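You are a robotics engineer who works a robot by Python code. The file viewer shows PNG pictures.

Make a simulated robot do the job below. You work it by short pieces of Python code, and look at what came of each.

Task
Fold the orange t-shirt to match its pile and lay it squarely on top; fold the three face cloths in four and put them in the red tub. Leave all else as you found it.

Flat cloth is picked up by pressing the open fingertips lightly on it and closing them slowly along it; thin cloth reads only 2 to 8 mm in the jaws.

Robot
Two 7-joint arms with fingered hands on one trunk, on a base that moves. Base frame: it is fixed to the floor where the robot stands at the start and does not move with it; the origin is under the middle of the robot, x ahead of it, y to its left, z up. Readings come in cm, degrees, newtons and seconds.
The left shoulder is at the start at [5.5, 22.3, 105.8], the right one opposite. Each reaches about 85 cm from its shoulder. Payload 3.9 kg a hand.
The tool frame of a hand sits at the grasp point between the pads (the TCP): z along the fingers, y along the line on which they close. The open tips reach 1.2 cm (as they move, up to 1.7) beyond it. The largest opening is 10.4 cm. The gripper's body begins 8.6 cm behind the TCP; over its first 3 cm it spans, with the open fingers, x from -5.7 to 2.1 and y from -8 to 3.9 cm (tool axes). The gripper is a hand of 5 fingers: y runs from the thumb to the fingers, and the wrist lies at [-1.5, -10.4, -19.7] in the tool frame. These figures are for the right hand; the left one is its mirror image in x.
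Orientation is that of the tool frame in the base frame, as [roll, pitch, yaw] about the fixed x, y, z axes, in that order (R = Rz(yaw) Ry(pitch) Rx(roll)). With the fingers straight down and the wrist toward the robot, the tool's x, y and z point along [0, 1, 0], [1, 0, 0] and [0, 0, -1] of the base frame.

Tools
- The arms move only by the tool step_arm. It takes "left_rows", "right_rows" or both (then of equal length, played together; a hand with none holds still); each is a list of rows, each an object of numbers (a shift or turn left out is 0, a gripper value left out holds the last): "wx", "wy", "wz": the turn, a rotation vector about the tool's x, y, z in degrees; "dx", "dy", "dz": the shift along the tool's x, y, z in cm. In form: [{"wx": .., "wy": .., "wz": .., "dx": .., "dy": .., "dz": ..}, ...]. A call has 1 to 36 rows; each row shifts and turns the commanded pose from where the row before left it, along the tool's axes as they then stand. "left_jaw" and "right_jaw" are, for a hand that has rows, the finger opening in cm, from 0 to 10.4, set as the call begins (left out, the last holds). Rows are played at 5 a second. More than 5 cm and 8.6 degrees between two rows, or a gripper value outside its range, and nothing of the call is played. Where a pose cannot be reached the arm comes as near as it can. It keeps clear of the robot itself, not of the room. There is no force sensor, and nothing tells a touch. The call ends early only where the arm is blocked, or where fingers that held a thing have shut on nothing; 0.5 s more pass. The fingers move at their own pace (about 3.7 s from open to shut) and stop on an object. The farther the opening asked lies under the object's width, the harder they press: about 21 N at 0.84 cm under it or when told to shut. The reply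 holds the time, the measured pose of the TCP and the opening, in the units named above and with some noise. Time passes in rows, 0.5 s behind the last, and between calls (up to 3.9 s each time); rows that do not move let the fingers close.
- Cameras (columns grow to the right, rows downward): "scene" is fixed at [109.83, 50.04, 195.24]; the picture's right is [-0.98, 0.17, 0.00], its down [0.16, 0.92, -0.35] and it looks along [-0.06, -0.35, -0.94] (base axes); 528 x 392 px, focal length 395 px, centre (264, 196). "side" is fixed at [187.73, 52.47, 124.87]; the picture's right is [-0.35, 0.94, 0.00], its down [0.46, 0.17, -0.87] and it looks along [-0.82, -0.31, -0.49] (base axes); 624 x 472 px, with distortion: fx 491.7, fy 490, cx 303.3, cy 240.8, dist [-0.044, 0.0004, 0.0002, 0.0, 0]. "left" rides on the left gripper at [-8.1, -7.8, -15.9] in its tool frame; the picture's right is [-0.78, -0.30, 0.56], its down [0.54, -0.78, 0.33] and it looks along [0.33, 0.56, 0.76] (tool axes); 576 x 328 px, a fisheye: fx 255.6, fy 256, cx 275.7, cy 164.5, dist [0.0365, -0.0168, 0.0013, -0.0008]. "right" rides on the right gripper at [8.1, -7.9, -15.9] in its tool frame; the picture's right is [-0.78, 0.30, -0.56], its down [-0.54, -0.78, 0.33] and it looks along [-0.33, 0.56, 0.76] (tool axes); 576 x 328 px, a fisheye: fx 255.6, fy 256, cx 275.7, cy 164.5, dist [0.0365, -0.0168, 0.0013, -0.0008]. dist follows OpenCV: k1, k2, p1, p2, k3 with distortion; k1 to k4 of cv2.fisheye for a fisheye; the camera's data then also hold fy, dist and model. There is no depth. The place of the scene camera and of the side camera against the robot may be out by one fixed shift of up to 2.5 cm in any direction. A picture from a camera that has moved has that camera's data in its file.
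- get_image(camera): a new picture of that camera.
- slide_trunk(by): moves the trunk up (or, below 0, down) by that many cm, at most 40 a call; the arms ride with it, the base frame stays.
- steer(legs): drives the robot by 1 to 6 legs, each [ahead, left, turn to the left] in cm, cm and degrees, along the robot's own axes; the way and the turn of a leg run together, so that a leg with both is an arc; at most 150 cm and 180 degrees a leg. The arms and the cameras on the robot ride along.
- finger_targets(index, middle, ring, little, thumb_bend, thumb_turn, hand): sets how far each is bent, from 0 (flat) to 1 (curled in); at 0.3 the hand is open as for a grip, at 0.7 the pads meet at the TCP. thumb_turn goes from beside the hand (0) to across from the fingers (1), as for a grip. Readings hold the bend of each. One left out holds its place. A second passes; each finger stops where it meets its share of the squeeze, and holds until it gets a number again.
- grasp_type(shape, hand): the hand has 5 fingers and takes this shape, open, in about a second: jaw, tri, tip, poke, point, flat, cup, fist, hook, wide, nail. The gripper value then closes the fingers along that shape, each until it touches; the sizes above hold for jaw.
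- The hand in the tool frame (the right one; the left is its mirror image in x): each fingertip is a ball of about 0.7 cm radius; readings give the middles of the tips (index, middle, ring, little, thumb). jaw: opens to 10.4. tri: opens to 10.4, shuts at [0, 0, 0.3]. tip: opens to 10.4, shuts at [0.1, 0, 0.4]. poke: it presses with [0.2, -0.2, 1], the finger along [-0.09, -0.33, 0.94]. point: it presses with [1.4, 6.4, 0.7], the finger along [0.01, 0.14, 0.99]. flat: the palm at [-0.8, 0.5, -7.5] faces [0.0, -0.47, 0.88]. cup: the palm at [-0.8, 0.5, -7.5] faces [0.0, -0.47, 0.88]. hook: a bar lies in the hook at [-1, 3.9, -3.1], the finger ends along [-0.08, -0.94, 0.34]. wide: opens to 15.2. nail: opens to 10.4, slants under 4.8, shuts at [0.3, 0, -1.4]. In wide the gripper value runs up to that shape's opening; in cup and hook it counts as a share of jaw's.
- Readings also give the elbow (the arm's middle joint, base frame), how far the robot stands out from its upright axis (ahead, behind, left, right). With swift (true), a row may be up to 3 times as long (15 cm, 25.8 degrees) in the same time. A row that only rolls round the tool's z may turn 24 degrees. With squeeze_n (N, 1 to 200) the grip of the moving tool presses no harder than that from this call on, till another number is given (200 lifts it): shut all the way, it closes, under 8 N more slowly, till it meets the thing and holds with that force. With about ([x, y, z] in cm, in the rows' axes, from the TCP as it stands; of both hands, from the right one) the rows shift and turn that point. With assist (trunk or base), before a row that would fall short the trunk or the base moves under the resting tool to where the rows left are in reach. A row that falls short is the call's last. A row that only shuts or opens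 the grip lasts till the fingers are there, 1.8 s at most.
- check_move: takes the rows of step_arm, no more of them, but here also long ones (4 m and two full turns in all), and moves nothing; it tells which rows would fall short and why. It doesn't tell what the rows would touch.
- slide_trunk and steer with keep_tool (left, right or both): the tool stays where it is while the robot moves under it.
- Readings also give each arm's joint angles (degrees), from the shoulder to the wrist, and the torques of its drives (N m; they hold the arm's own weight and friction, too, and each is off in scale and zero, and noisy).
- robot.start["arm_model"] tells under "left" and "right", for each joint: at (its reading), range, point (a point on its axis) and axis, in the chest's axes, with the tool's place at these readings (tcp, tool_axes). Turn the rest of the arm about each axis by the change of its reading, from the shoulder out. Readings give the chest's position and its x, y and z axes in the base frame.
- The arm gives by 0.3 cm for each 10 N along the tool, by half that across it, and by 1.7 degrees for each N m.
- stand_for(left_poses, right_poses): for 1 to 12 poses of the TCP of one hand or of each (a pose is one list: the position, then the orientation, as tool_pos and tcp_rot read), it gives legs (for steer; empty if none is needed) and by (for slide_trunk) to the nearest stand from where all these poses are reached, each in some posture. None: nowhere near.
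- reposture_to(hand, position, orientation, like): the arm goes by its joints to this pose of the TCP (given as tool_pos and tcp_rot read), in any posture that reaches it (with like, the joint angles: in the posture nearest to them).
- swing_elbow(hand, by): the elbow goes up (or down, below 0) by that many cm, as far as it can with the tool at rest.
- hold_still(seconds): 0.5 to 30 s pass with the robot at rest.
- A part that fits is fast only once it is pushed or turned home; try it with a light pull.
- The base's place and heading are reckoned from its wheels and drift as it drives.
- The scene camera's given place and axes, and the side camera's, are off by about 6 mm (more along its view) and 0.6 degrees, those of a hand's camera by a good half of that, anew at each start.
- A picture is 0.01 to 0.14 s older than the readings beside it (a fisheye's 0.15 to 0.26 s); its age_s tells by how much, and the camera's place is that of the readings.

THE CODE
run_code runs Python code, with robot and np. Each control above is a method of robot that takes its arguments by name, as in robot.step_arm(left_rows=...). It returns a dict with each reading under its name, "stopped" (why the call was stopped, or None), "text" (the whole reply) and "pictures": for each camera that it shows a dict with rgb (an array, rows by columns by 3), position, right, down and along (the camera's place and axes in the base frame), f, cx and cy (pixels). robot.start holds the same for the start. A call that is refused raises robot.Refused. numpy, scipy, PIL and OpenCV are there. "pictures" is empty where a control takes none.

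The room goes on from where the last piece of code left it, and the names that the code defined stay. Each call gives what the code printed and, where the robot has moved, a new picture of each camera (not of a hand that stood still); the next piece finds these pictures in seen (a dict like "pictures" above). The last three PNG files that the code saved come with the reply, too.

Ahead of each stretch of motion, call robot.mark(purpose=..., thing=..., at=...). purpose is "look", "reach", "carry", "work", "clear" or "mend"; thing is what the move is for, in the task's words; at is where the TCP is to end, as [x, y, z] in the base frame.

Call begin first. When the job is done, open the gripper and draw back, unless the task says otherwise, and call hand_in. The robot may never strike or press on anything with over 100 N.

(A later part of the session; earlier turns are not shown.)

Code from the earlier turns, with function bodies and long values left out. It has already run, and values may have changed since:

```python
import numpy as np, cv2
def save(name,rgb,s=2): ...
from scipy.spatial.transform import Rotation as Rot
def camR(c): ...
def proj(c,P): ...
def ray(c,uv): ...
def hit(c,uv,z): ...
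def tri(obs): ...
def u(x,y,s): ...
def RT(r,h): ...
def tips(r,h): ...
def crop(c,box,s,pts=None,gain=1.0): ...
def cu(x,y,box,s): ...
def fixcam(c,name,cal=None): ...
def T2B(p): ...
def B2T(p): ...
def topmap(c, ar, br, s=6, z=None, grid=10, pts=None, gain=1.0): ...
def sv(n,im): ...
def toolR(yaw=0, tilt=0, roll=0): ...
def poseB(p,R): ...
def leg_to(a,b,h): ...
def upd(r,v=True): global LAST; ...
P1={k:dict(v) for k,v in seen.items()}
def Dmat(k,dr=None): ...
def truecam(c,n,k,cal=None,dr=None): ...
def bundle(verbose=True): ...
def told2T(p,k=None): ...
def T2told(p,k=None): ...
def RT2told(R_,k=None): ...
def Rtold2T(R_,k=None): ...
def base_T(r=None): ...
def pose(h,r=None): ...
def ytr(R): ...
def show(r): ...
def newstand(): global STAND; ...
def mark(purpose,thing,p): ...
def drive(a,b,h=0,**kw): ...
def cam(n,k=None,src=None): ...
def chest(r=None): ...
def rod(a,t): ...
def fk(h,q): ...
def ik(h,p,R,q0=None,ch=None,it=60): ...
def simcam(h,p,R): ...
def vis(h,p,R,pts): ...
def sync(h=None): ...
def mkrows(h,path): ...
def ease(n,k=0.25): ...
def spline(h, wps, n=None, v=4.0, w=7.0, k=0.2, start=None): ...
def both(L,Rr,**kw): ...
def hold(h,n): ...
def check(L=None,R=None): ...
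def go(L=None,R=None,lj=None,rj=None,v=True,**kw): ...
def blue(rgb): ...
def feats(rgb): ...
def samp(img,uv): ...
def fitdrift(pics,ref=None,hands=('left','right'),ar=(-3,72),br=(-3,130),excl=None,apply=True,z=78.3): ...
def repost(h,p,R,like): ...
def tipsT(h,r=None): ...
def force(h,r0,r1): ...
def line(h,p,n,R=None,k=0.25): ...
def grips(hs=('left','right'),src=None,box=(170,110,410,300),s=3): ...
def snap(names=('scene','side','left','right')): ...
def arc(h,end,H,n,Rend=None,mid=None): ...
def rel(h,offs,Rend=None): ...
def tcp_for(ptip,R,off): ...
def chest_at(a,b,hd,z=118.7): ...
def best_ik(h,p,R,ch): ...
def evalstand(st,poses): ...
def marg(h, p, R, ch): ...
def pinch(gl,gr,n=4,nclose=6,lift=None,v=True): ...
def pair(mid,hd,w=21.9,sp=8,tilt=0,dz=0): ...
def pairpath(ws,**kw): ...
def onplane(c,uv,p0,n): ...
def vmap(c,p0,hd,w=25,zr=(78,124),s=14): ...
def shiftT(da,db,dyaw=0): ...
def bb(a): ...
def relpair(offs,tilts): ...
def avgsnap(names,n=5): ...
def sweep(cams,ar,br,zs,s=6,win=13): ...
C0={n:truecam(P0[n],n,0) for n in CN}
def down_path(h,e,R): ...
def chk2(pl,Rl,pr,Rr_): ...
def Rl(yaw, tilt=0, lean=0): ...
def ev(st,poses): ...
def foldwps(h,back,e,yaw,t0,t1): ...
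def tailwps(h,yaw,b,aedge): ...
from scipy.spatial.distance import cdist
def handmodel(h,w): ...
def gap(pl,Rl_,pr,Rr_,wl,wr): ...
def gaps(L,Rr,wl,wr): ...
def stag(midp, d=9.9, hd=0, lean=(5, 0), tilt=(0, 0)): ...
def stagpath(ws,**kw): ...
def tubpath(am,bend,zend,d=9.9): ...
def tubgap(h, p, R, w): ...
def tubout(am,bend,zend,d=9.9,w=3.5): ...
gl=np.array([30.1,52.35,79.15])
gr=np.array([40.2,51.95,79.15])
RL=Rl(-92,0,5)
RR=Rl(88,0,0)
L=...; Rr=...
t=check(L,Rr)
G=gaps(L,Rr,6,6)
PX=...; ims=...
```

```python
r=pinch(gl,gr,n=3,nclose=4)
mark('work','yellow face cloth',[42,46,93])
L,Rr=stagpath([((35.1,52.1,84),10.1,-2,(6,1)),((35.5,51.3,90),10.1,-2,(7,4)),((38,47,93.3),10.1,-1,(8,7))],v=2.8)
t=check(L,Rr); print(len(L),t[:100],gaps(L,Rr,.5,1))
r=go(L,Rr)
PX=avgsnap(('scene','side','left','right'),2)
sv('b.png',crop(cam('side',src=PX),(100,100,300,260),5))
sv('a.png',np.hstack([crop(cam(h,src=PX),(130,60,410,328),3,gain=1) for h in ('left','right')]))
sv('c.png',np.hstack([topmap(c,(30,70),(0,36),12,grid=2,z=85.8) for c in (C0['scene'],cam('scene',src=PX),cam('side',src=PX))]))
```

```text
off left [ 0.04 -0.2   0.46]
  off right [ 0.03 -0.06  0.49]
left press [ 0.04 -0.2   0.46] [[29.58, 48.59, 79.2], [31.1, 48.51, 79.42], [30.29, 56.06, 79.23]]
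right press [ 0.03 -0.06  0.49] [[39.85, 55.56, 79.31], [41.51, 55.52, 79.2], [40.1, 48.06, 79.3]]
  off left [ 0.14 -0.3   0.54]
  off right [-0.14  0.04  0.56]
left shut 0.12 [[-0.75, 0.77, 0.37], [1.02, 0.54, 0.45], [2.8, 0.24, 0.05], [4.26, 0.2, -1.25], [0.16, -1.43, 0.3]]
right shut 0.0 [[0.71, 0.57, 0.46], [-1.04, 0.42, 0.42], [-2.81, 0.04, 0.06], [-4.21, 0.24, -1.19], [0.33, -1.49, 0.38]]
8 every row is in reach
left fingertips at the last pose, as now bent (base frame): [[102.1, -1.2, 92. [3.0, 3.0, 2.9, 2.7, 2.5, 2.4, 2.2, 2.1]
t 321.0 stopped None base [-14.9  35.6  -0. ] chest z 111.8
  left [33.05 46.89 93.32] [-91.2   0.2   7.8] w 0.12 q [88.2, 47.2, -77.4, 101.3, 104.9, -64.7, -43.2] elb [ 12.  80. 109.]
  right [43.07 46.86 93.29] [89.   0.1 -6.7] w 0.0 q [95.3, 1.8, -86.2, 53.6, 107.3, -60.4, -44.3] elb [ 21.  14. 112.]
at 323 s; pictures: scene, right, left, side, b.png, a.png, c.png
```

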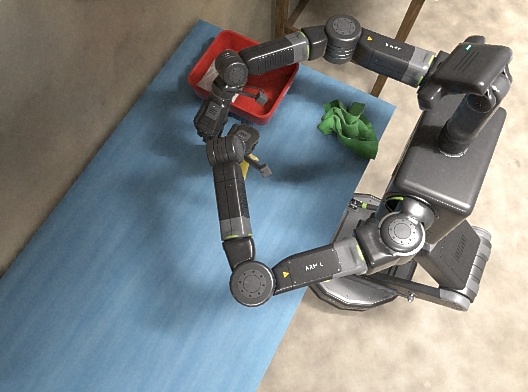

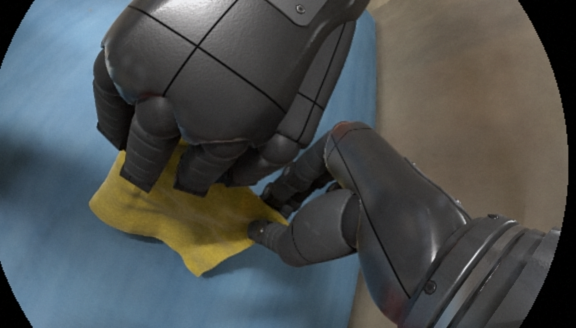

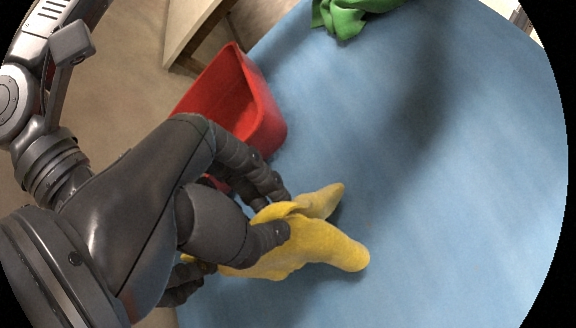

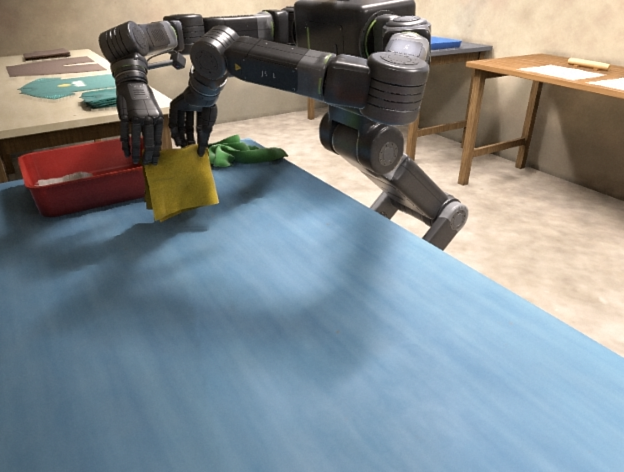

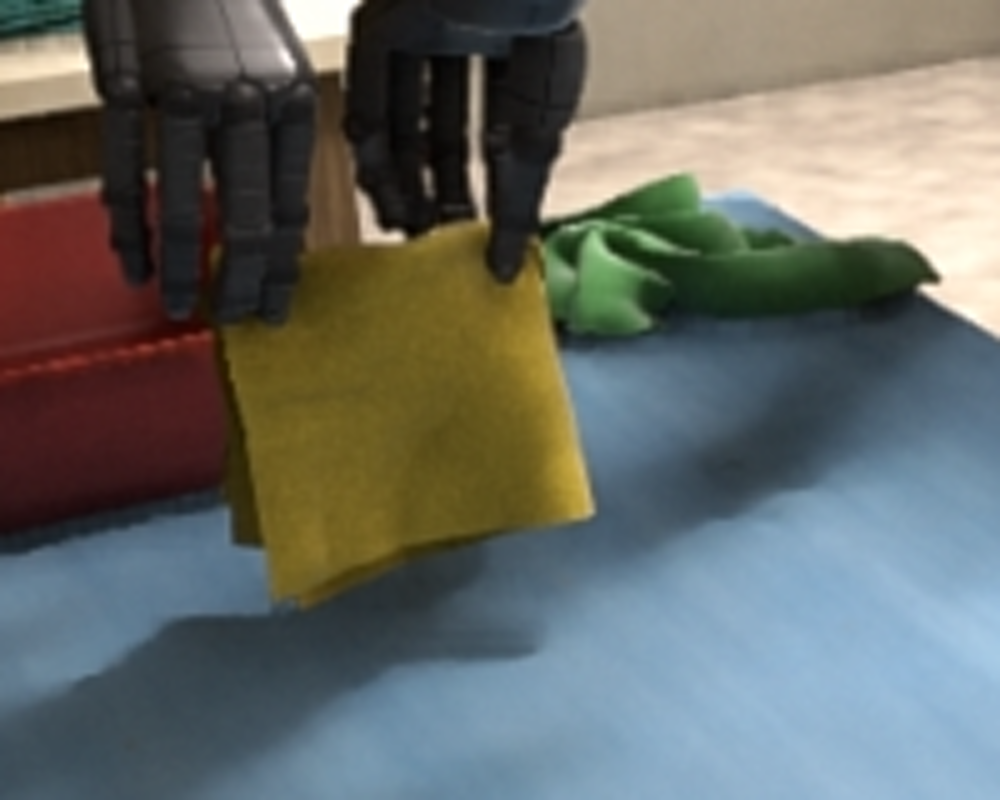

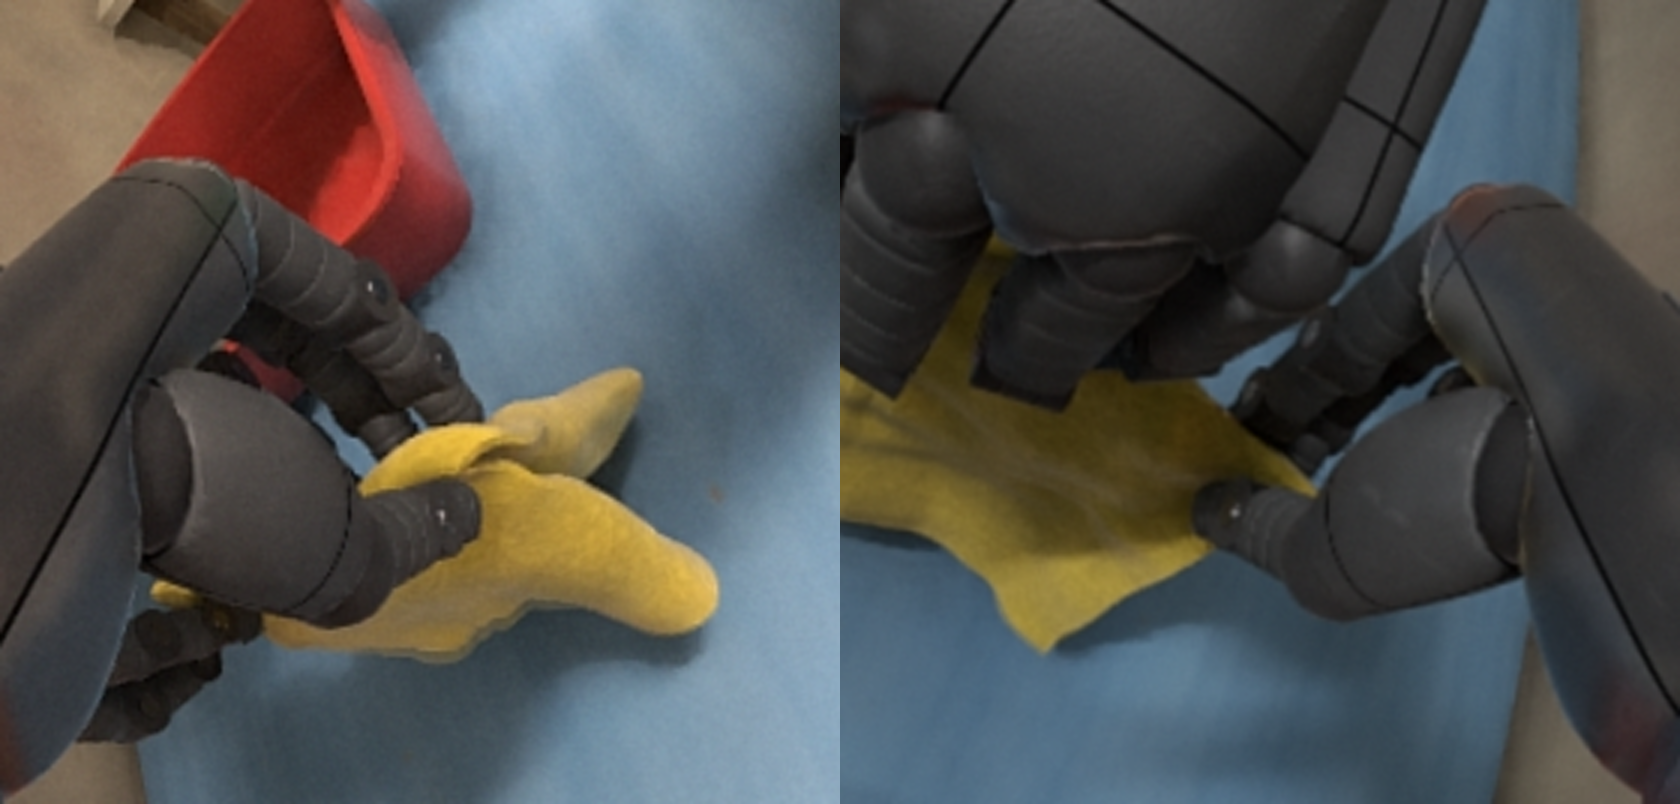

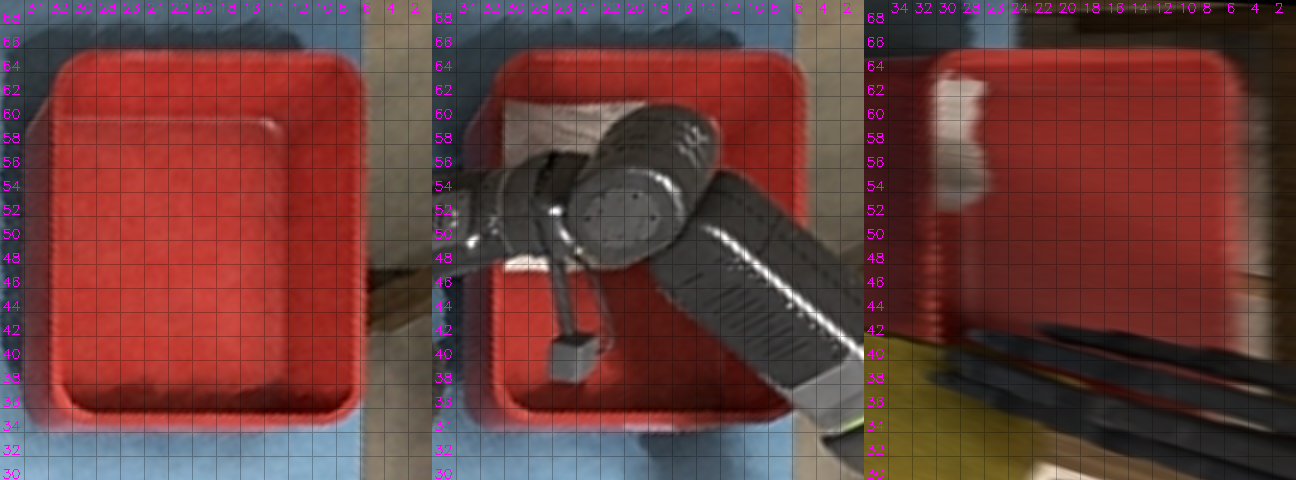

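```python
def tubgap(h,p,R,w,db=-0.7):
    S=handmodel(h,w); P=S[:,:3]@R.T+p; W=[]
    for z,(a0,a1,b0,b1) in ((79.5,(36.3,63.9,7.1,30.1)),(81.5,(36,64.2,6.9,30.4)),(83.5,(35.7,64.5,6.7,30.6)),(85.8,(35.4,64.8,6.5,30.9)),(85.8,(34.5,65.7,5.7,31.7))):
        for a in np.arange(a0,a1,.5): W+= [(a,b0+db,z),(a,b1+db,z)]
        for b in np.arange(b0,b1,.5): W+= [(a0,b+db,z),(a1,b+db,z)]
    return float((cdist(P,np.array(W))-S[:,3:4]).min())
def stag(midp,d=9.9,hd=0,lean=(5,0),tilt=(0,0),dz=0):
    u=np.array([np.cos(np.radians(hd)),np.sin(np.radians(hd)),0]); m=np.asarray(midp,float); Rz=Rot.from_euler('z',hd,degrees=True).as_matrix()
    return (m-u*d/2,Rz@Rl(-90,tilt[0],lean[0])),(m+u*d/2+[0,0,dz],Rz@Rl(90,tilt[1],lean[1]))
am=44.6; d=10.1; ln=(8,8)
L,Rr=stagpath([((am-2.8,41.5,93.0),d,0,ln),((am-0.1,35,91.6),d,0,ln),((am,28.3,89.6),d,0,ln),((am,23.3,86.4),d,0,ln,(0,2),0.1),((am,19,83.5),d,0,ln,(-3,6),0.5),((am,15.2,81.4),d,0,ln,(-5,9),0.8)],v=3.0)
t=check(L,Rr); print(len(L),t[:300]); print(gaps(L,Rr,.5,1))
print([round(tubgap('left',p,R,.5),1) for p,R in L]); print([round(tubgap('right',p,R,1),1) for p,R in Rr])
if t.startswith('every'):
    mark('carry','yellow face cloth',Rr[-1][0])
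    r=go(L,Rr)
    PX=snap()
    sv('b.png',crop(cam('scene',src=PX),(170,10,320,150),5))
    sv('a.png',np.hstack([crop(cam(h,src=PX),(100,60,440,328),2.5,gain=1.0) for h in ('left','right')]))
```

```text
15 every row is in reach
left fingertips at the last pose, as now bent (base frame): [[87.9, -30.3, 80.7], [89.4, -31.3, 80.9], [91.0, -32.1, 81.5], [92.0, -33.0, 83.1], [89.9, -29.3, 81.1]]
right fingertips at the last pose, as now bent (base frame): [[97.0, -35.5, 81.7], [98.0, -36.7, 81.9], [99.2, -
[2.1, 2.1, 2.0, 1.9, 1.9, 1.9, 1.9, 1.9, 1.9, 2.0, 2.0, 2.0, 2.0, 2.1, 2.1]
[15.2, 13.9, 12.0, 9.8, 7.6, 5.4, 3.9, 3.2, 2.8, 3.0, 2.6, 2.1, 1.8, 1.6, 1.5]
[14.8, 13.6, 11.8, 9.7, 7.5, 5.4, 4.0, 3.1, 2.6, 3.5, 5.0, 6.8, 6.2, 4.3, 3.2]
t 326.8 stopped None base [-14.9  35.6  -0. ] chest z 111.75
  left [39.62 14.84 81.44] [-89.5  -5.    8. ] w 0.05 q [83.3, -14.4, -86.8, 40.7, 92.2, -55.2, -42.2] elb [ 19.  47. 105.]
  right [49.69 14.94 82.1 ] [91.1  8.9 -7.9] w 0.0 q [80.4, 24.4, -73.2, 30.5, 120.7, -76.4, -96.9] elb [ 18.   1. 104.]
  off left [ 0.07 -0.36  0.04]
at 327 s; pictures: scene, right, left, side, b.png, a.png
```

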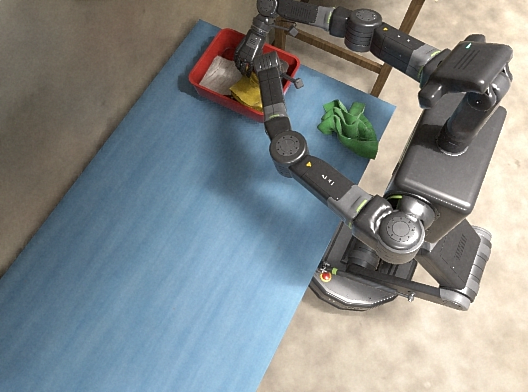

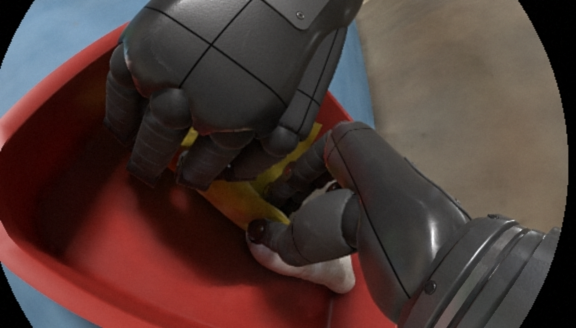

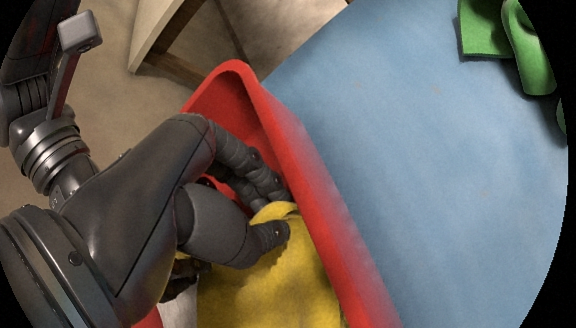

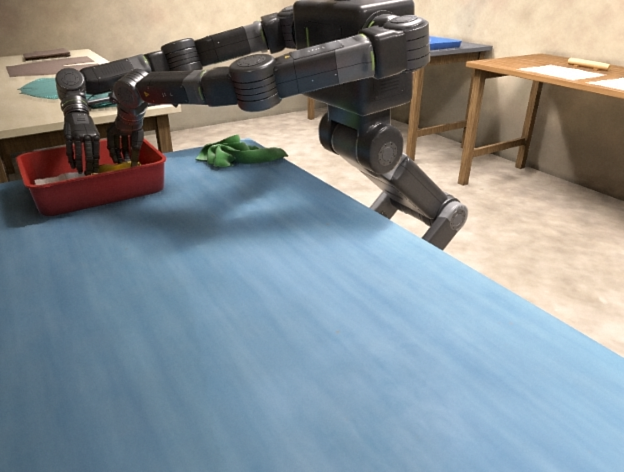

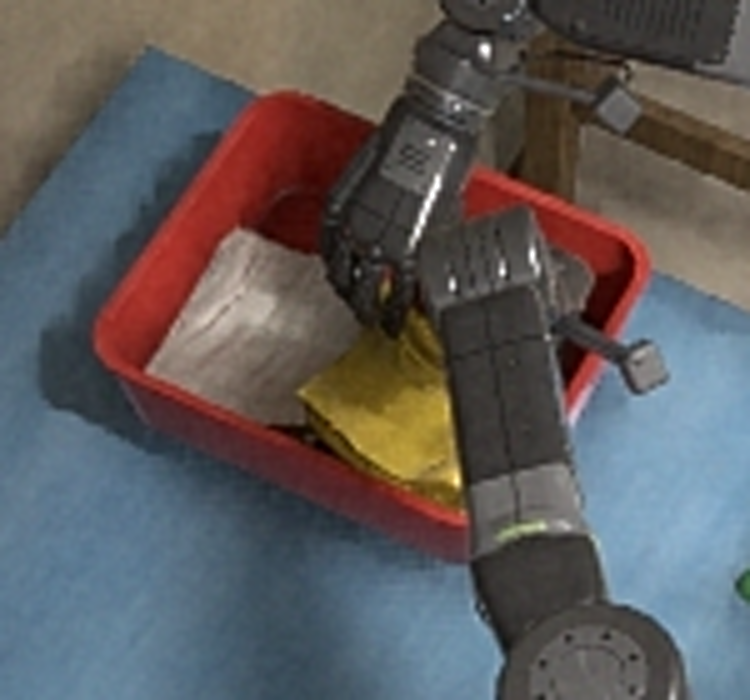

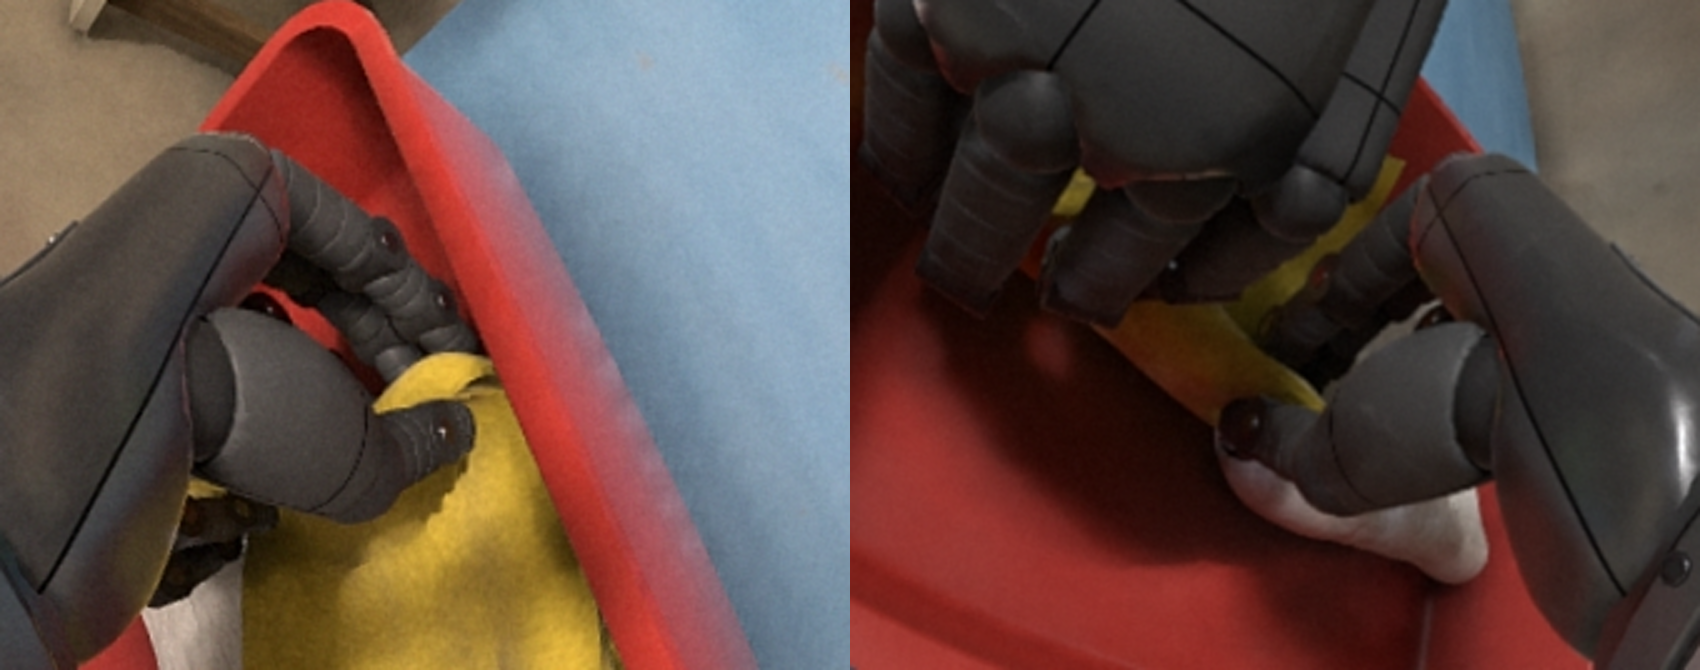

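```python
bend=15.2; zend=81.4
L,Rr=stagpath([((am,bend-0.6,zend+0.9),d,0,ln,(-4,7),.8),((am,bend-1.0,zend+3.6),d+.3,0,ln,(0,2),.6),((am-0.2,bend+0.2,zend+8),d+1,0,ln,(0,0),.3),((am-3,bend+3.5,92.5),d+2,0,(8,6))],v=2.2)
L=hold('left',2)+L; Rr=hold('right',2)+Rr
t=check(L,Rr); print(len(L),t[:100]); print(gaps(L,Rr,3.5,3.5))
print([round(tubgap('left',p,R,3.5,-1.4),1) for p,R in L]); print([round(tubgap('right',p,R,3.5,-1.4),1) for p,R in Rr])
if t.startswith('every'):
    mark('clear','yellow face cloth',Rr[-1][0])
    r=go(L,Rr,3.5,3.5)
    PX=avgsnap(('scene','side','left','right'),4); PG=PX
    sv('b.png',np.hstack([crop(cam('scene',src=PX),(170,10,320,150),5),crop(cam('side',src=PX),(10,100,185,240),5)]))
    sv('a.png',np.hstack([crop(cam(h,src=PX),(100,60,440,328),2.5,gain=1.0) for h in ('left','right')]))
    sv('c.png',np.hstack([crop(cam('scene',src=PX),(305,85,395,170),8,gain=1.3),crop(cam('left',src=PX),(406,0,576,170),4,gain=1.3)]))
```

```text
10 every row is in reach
left fingertips at the last pose, as now bent (base frame): [[86.9, -25.1, 91.
[2.1, 2.1, 2.1, 2.2, 2.5, 2.7, 3.1, 3.6, 4.1, 4.3]
[1.5, 1.5, 1.7, 2.1, 2.4, 2.9, 3.8, 4.5, 5.2, 5.5]
[3.4, 3.4, 3.5, 4.4, 5.4, 6.8, 8.1, 9.6, 10.1, 9.7]
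t 330.9 stopped None base [-14.9  35.6  -0. ] chest z 111.68
  left [35.62 18.52 92.44] [-90.1  -0.1   7.8] w 3.54 q [93.0, 2.0, -84.6, 71.4, 93.7, -57.3, -25.5] elb [ 22.  57. 110.]
  right [47.72 18.65 92.45] [90.1 -0.1 -6. ] w 3.61 q [92.1, 29.0, -79.9, 52.3, 115.0, -76.3, -72.2] elb [ 18.  -1. 110.]
at 331 s; pictures: scene, right, left, side, b.png, a.png, c.png
```

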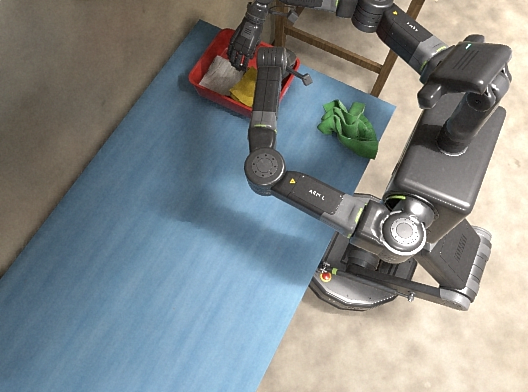

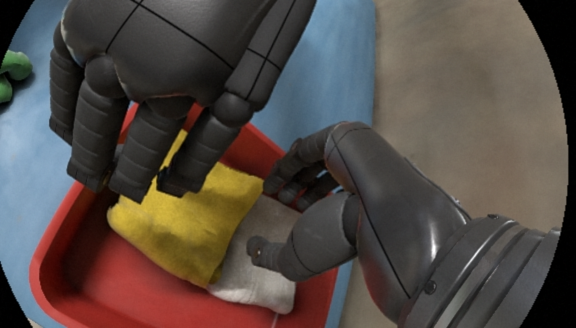

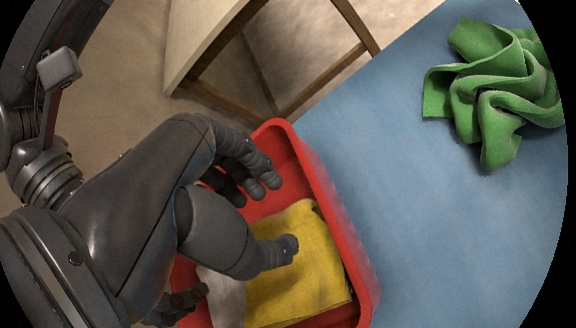

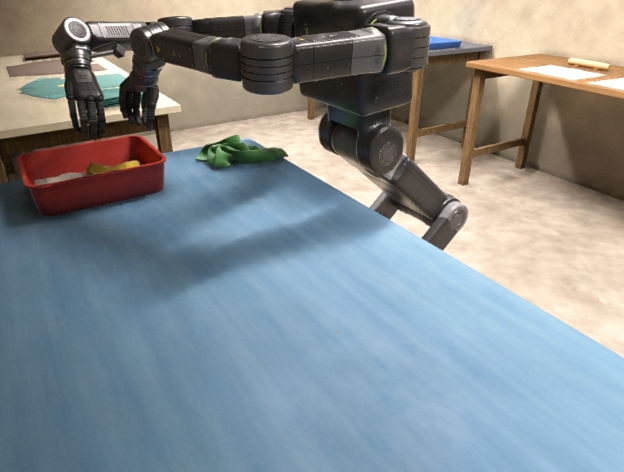

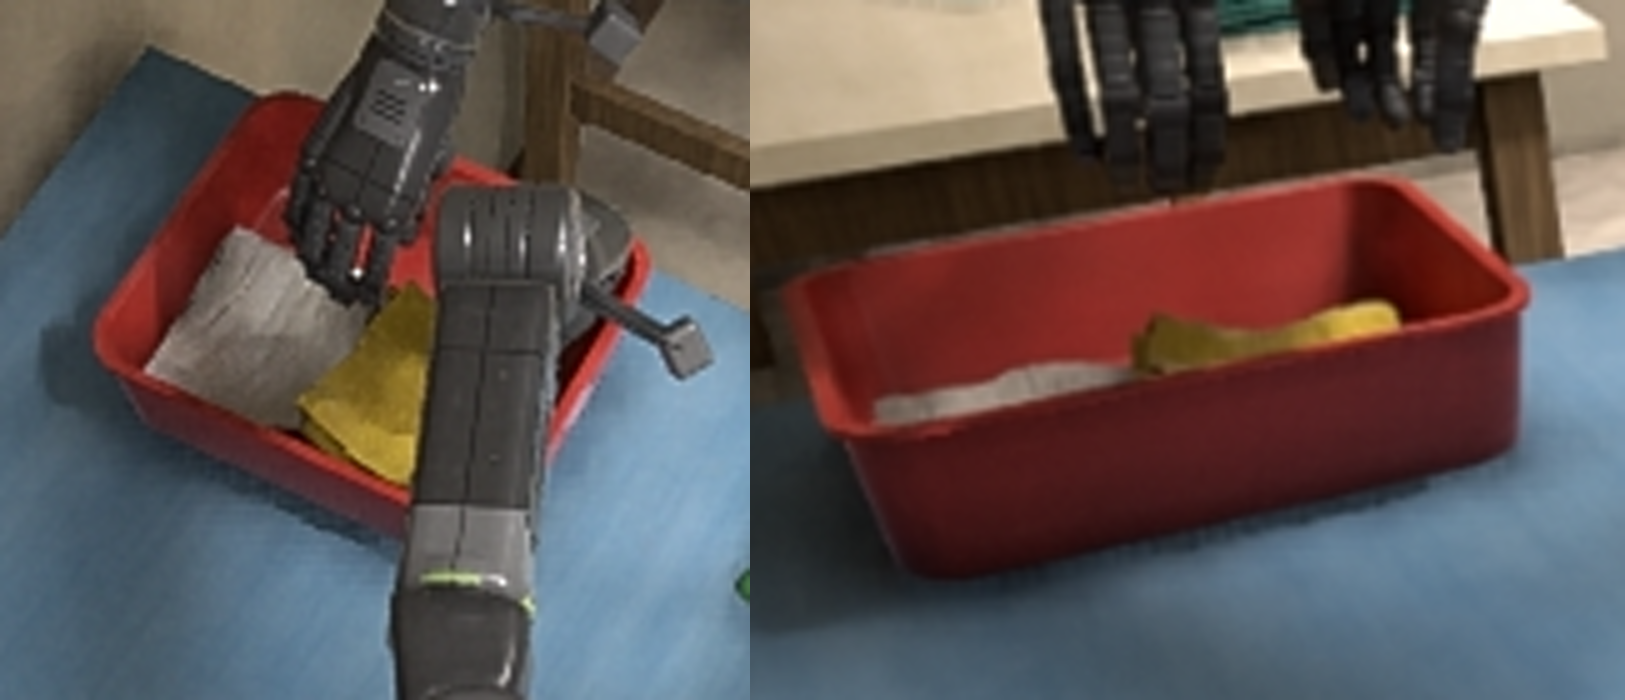

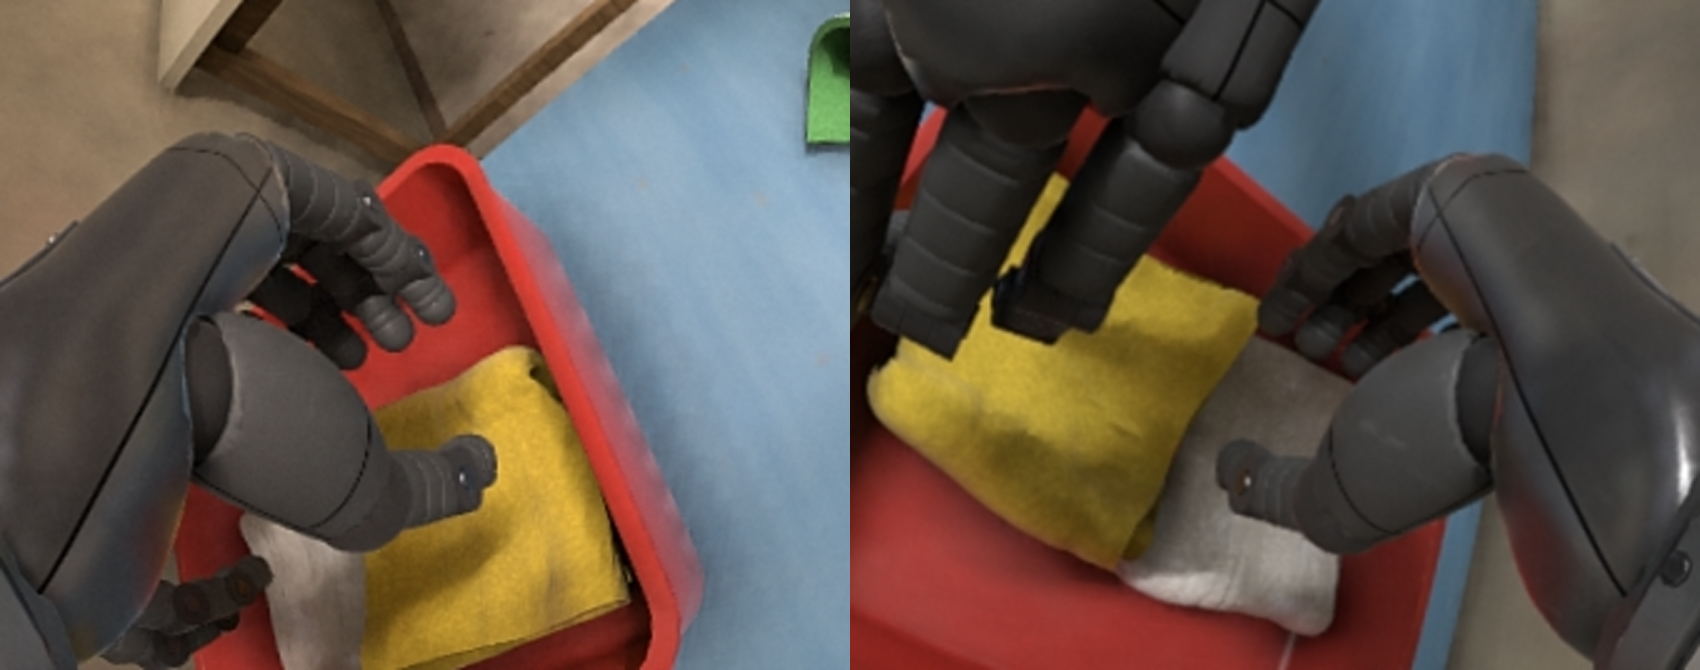

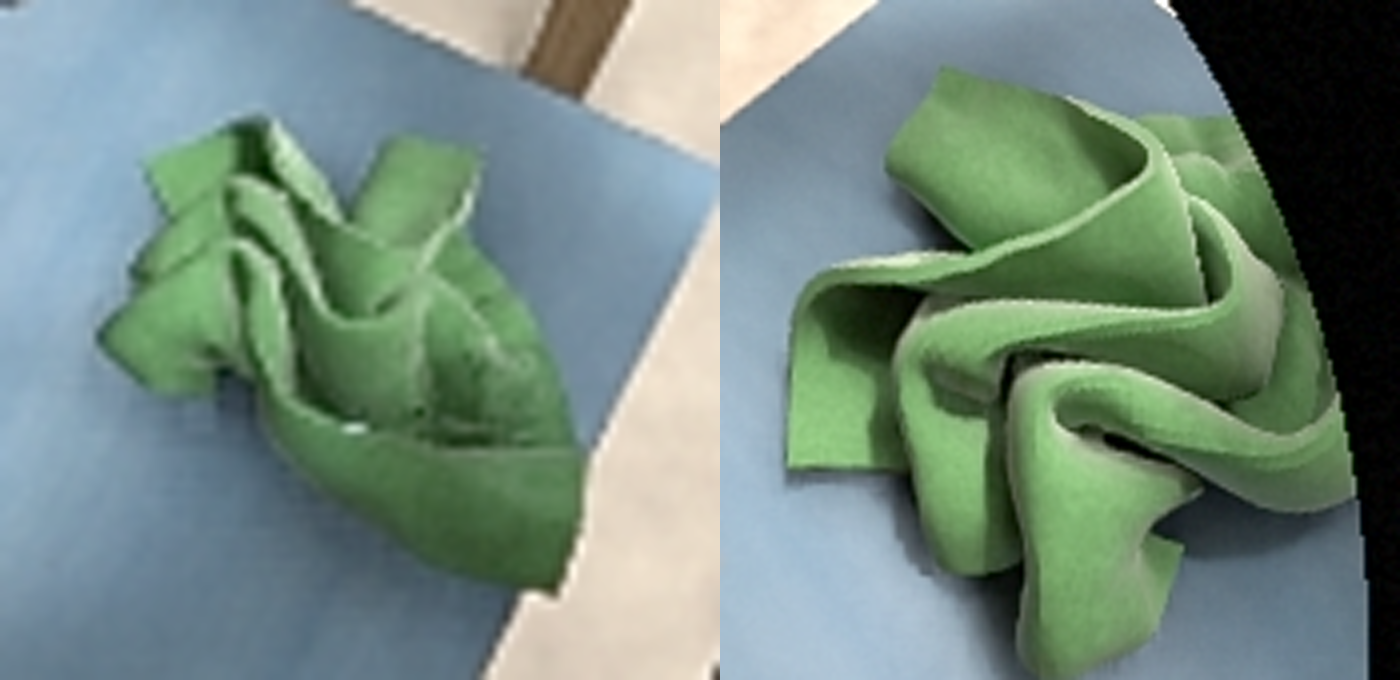

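```python
ims=[topmap(cam(n,src=PG),(-4,28),(0,28),20,grid=2,z=78.6,gain=1.3) for n in ('scene','left')]
try: ims.append(topmap(P1['right'] if 'right' in P1 else P1,(-4,28),(0,28),20,grid=2,z=78.6,gain=1.3))
except Exception as e: print(e)
sv('c.png',np.hstack(ims))
sv('a.png',crop(cam('left',src=PG),(406,0,576,180),6,gain=1.3))
sv('b.png',crop(cam('side',src=PG),(185,120,300,180),10,gain=1.4))
print(type(P1), list(P1.keys()))
```

```text
<class 'dict'> ['scene', 'right', 'left', 'side']
at 331 s; pictures: c.png, a.png, b.png
```

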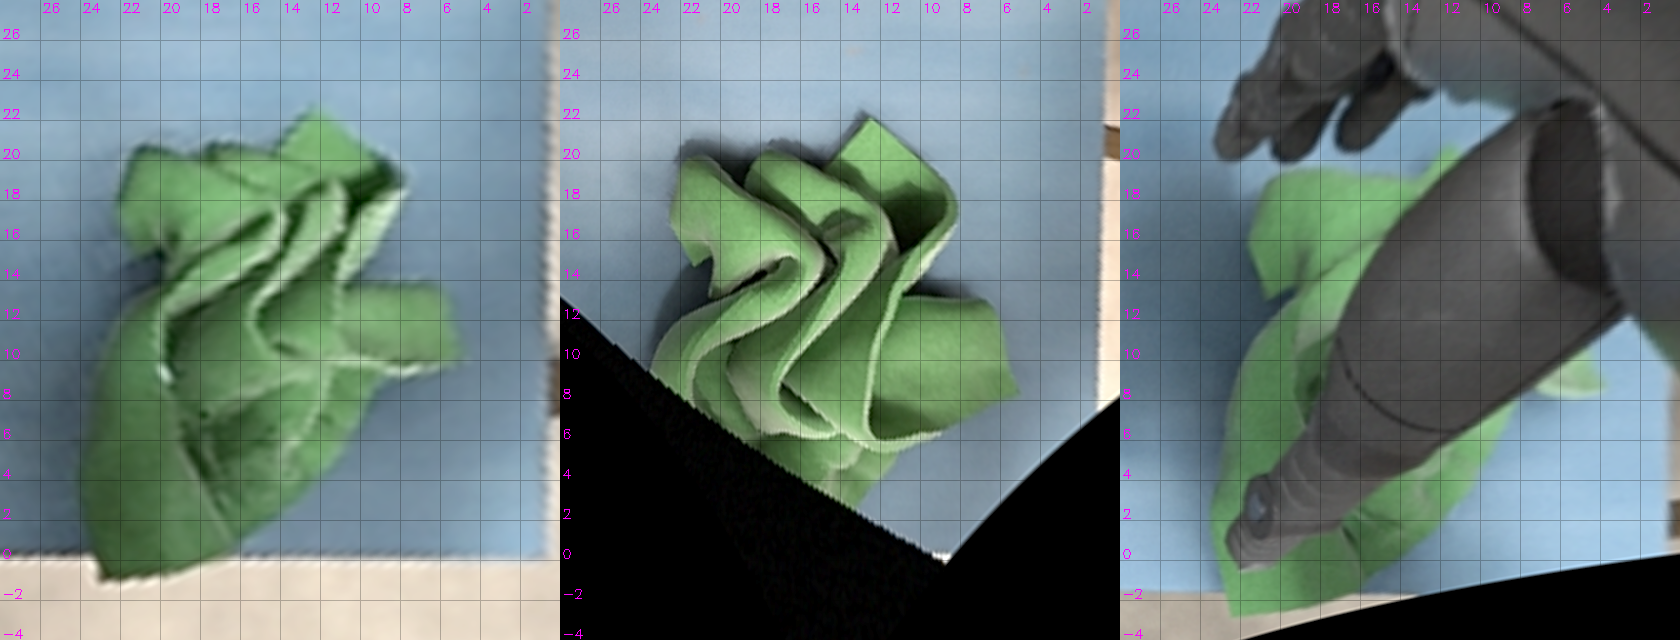

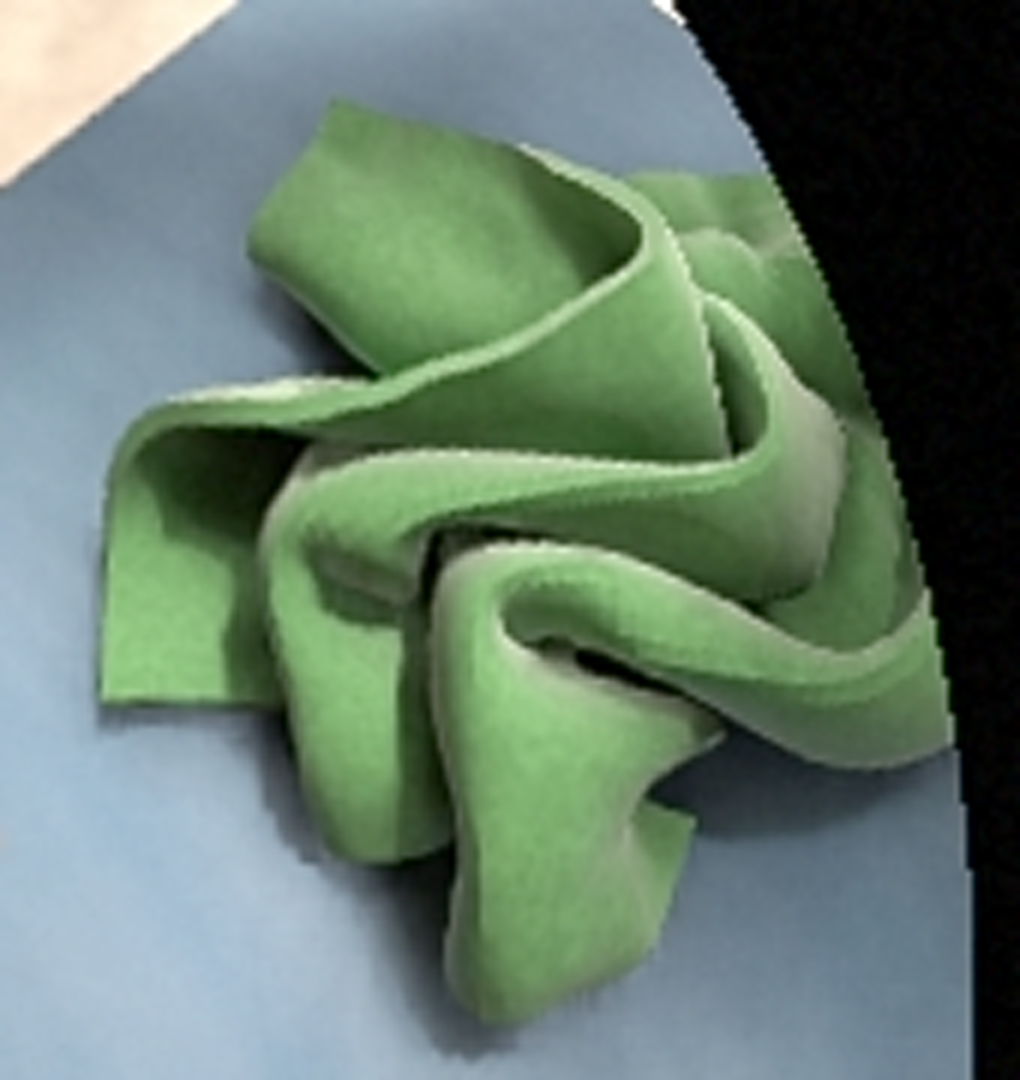

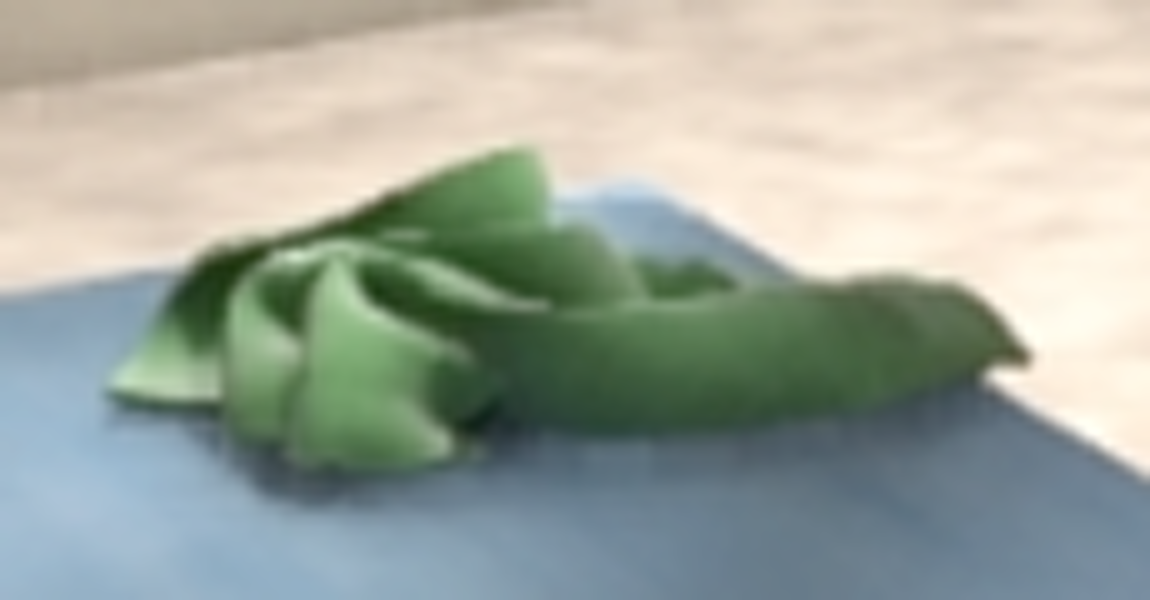

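```python
cl,cs,cd=[cam(n,src=PG) for n in ('left','scene','side')]
Lp=lambda x,y:np.array([406+(x+.5)/6-.5,(y+.5)/6-.5]); Sp=lambda x,y:np.array([305+(x+.5)/8-.5,85+(y+.5)/8-.5]); Dp=lambda x,y:np.array([185+(x+.5)/10-.5,120+(y+.5)/10-.5])
for nm,o in [('loop',[(cl,Lp(645,240)),(cs,Sp(430,272)),(cd,Dp(535,150))]),('A',[(cl,Lp(100,703)),(cs,Sp(140,165)),(cd,Dp(105,390))]),('B',[(cl,Lp(335,98)),(cs,Sp(483,150))])]:
    P,e=tri(o); print(nm,B2T(P).round(1),e)
# edge points seen in the left camera: where does each ray meet the edge curve of the side camera?
side_curve=np.array([Dp(*p) for p in [(140,345),(185,275),(225,245),(290,232),(345,212),(400,185),(460,160),(520,148)]])
sc=np.vstack([np.linspace(side_curve[i],side_curve[i+1],30) for i in range(len(side_curve)-1)])
E=[]
for p in [(130,450),(200,410),(300,400),(380,385),(460,360),(540,328),(600,290)]:
    zs=np.arange(79,88,.05); Ps=np.array([T2B(np.r_[B2T(hit(cl,Lp(*p),z))[:2],z]) if False else hit(cl,Lp(*p),z) for z in zs]).reshape(-1,3)
    if np.abs(Ps[:,0]).max()<60: Ps=T2B(Ps)
    dd=cdist(proj(cd,Ps),sc).min(1); i=dd.argmin(); E.append(Ps[i]); print(p,B2T(Ps[i]).round(1),dd[i].round(2))
sv('c.png',np.hstack([crop(cs,(305,85,395,170),8,pts=np.array(E),gain=1.3),crop(cl,(406,0,576,170),4,pts=np.array(E),gain=1.3)]))
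```

```text
loop [ 9.8 14.8 84. ] [array([-0.6, -2.3]), array([-1.3, -1. ]), array([1.8, 0.8])]
A [22.6 12.6 78.8] [array([-2.7,  1.7]), array([ 0.2, -0.1]), array([ 1.1, -0.1])]
B [ 9.8  6.8 81.1] [array([-0.8, -0.9]), array([-0.2,  0.4])]
(130, 450) [18.9 10.2 81.1] 0.08
(200, 410) [17.5 10.8 81.8] 0.03
(300, 400) [16.3 12.3 82.4] 0.06
(380, 385) [15.3 13.4 83.1] 0.03
(460, 360) [14.3 14.4 83.8] 0.08
(540, 328) [13.1 15.2 84.4] 0.11
(600, 290) [11.9 15.5 84.6] 0.0
at 331 s; pictures: c.png
```

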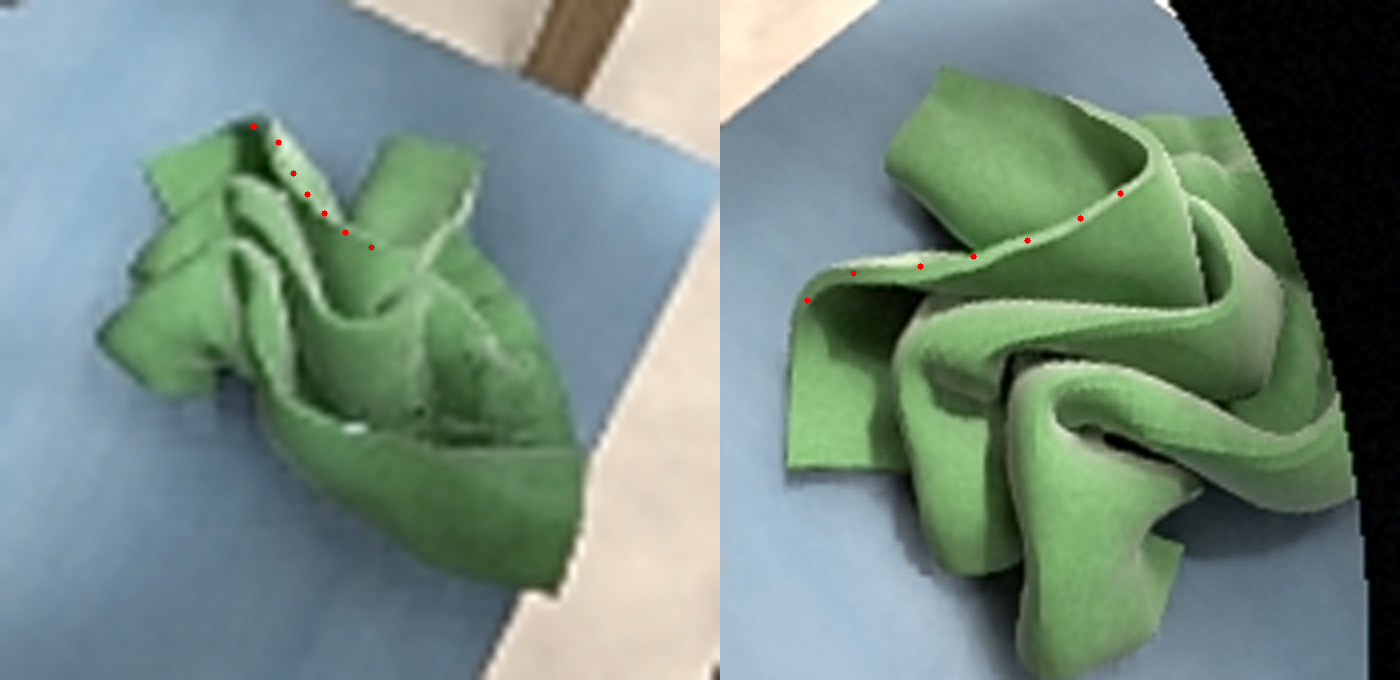

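```python
g=np.array([13.1,15.1,83.2]); RL=toolR(-116)
mark('reach','green face cloth',g)
L=spline('left',[(np.array([23,16.7,92.]),Rl(-105,0,3)),(np.array([14.5,15.3,89.5]),toolR(-114)),(g+[0,0,4.0],RL)],v=3.6)
fut=L+[(g,RL),(np.array([15,22,95.]),toolR(-95)),(np.array([19,36,106.]),toolR(-55)),(np.array([23,50,109.]),toolR(-10)),(np.array([32,51,101.]),toolR(-5)),(np.array([56,51,82.]),toolR(-5,5))]
print(len(L),check(L)[:100]); print(check(fut)[:400])
r=go(L,None,3.3)
PX=avgsnap(('scene','side','left'),2)
sv('a.png',np.hstack([crop(cam('left',src=PX),(160,100,440,328),3.5,pts=np.array(E+[T2B(np.r_[p[:2],82.9]) for p in tipsT('left')]),gain=1.3)]))
sv('b.png',crop(cam('side',src=PX),(185,90,300,180),8,gain=1.4))
```

```text
9 every row is in reach
left fingertips at the last pose, as now bent (base frame): [[65.5, -14.7, 86.
every row is in reach
left fingertips at the last pose, as now bent (base frame): [[125.2, -14.1, 81.7], [126.4, -12.9, 81.7], [127.5, -11.6, 82.1], [128.6, -10.6, 83.3], [121.9, -10.3, 81.4]]
t 333.0 stopped None base [-14.9  35.6  -0. ] chest z 111.67
  left [13.1  14.9  87.18] [-1.161e+02  2.000e-01 -1.000e-01] w 3.36 q [86.3, -2.5, -89.3, 95.5, 94.2, -56.8, -21.9] elb [ 21.  54. 106.]
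  right [47.7  18.6  92.48] [90.1 -0.1 -6.1] w 3.61 q [92.1, 29.0, -79.9, 52.2, 115.0, -76.4, -72.2] elb [ 18.  -1. 110.]
at 333 s; pictures: scene, left, side, a.png, b.png
```

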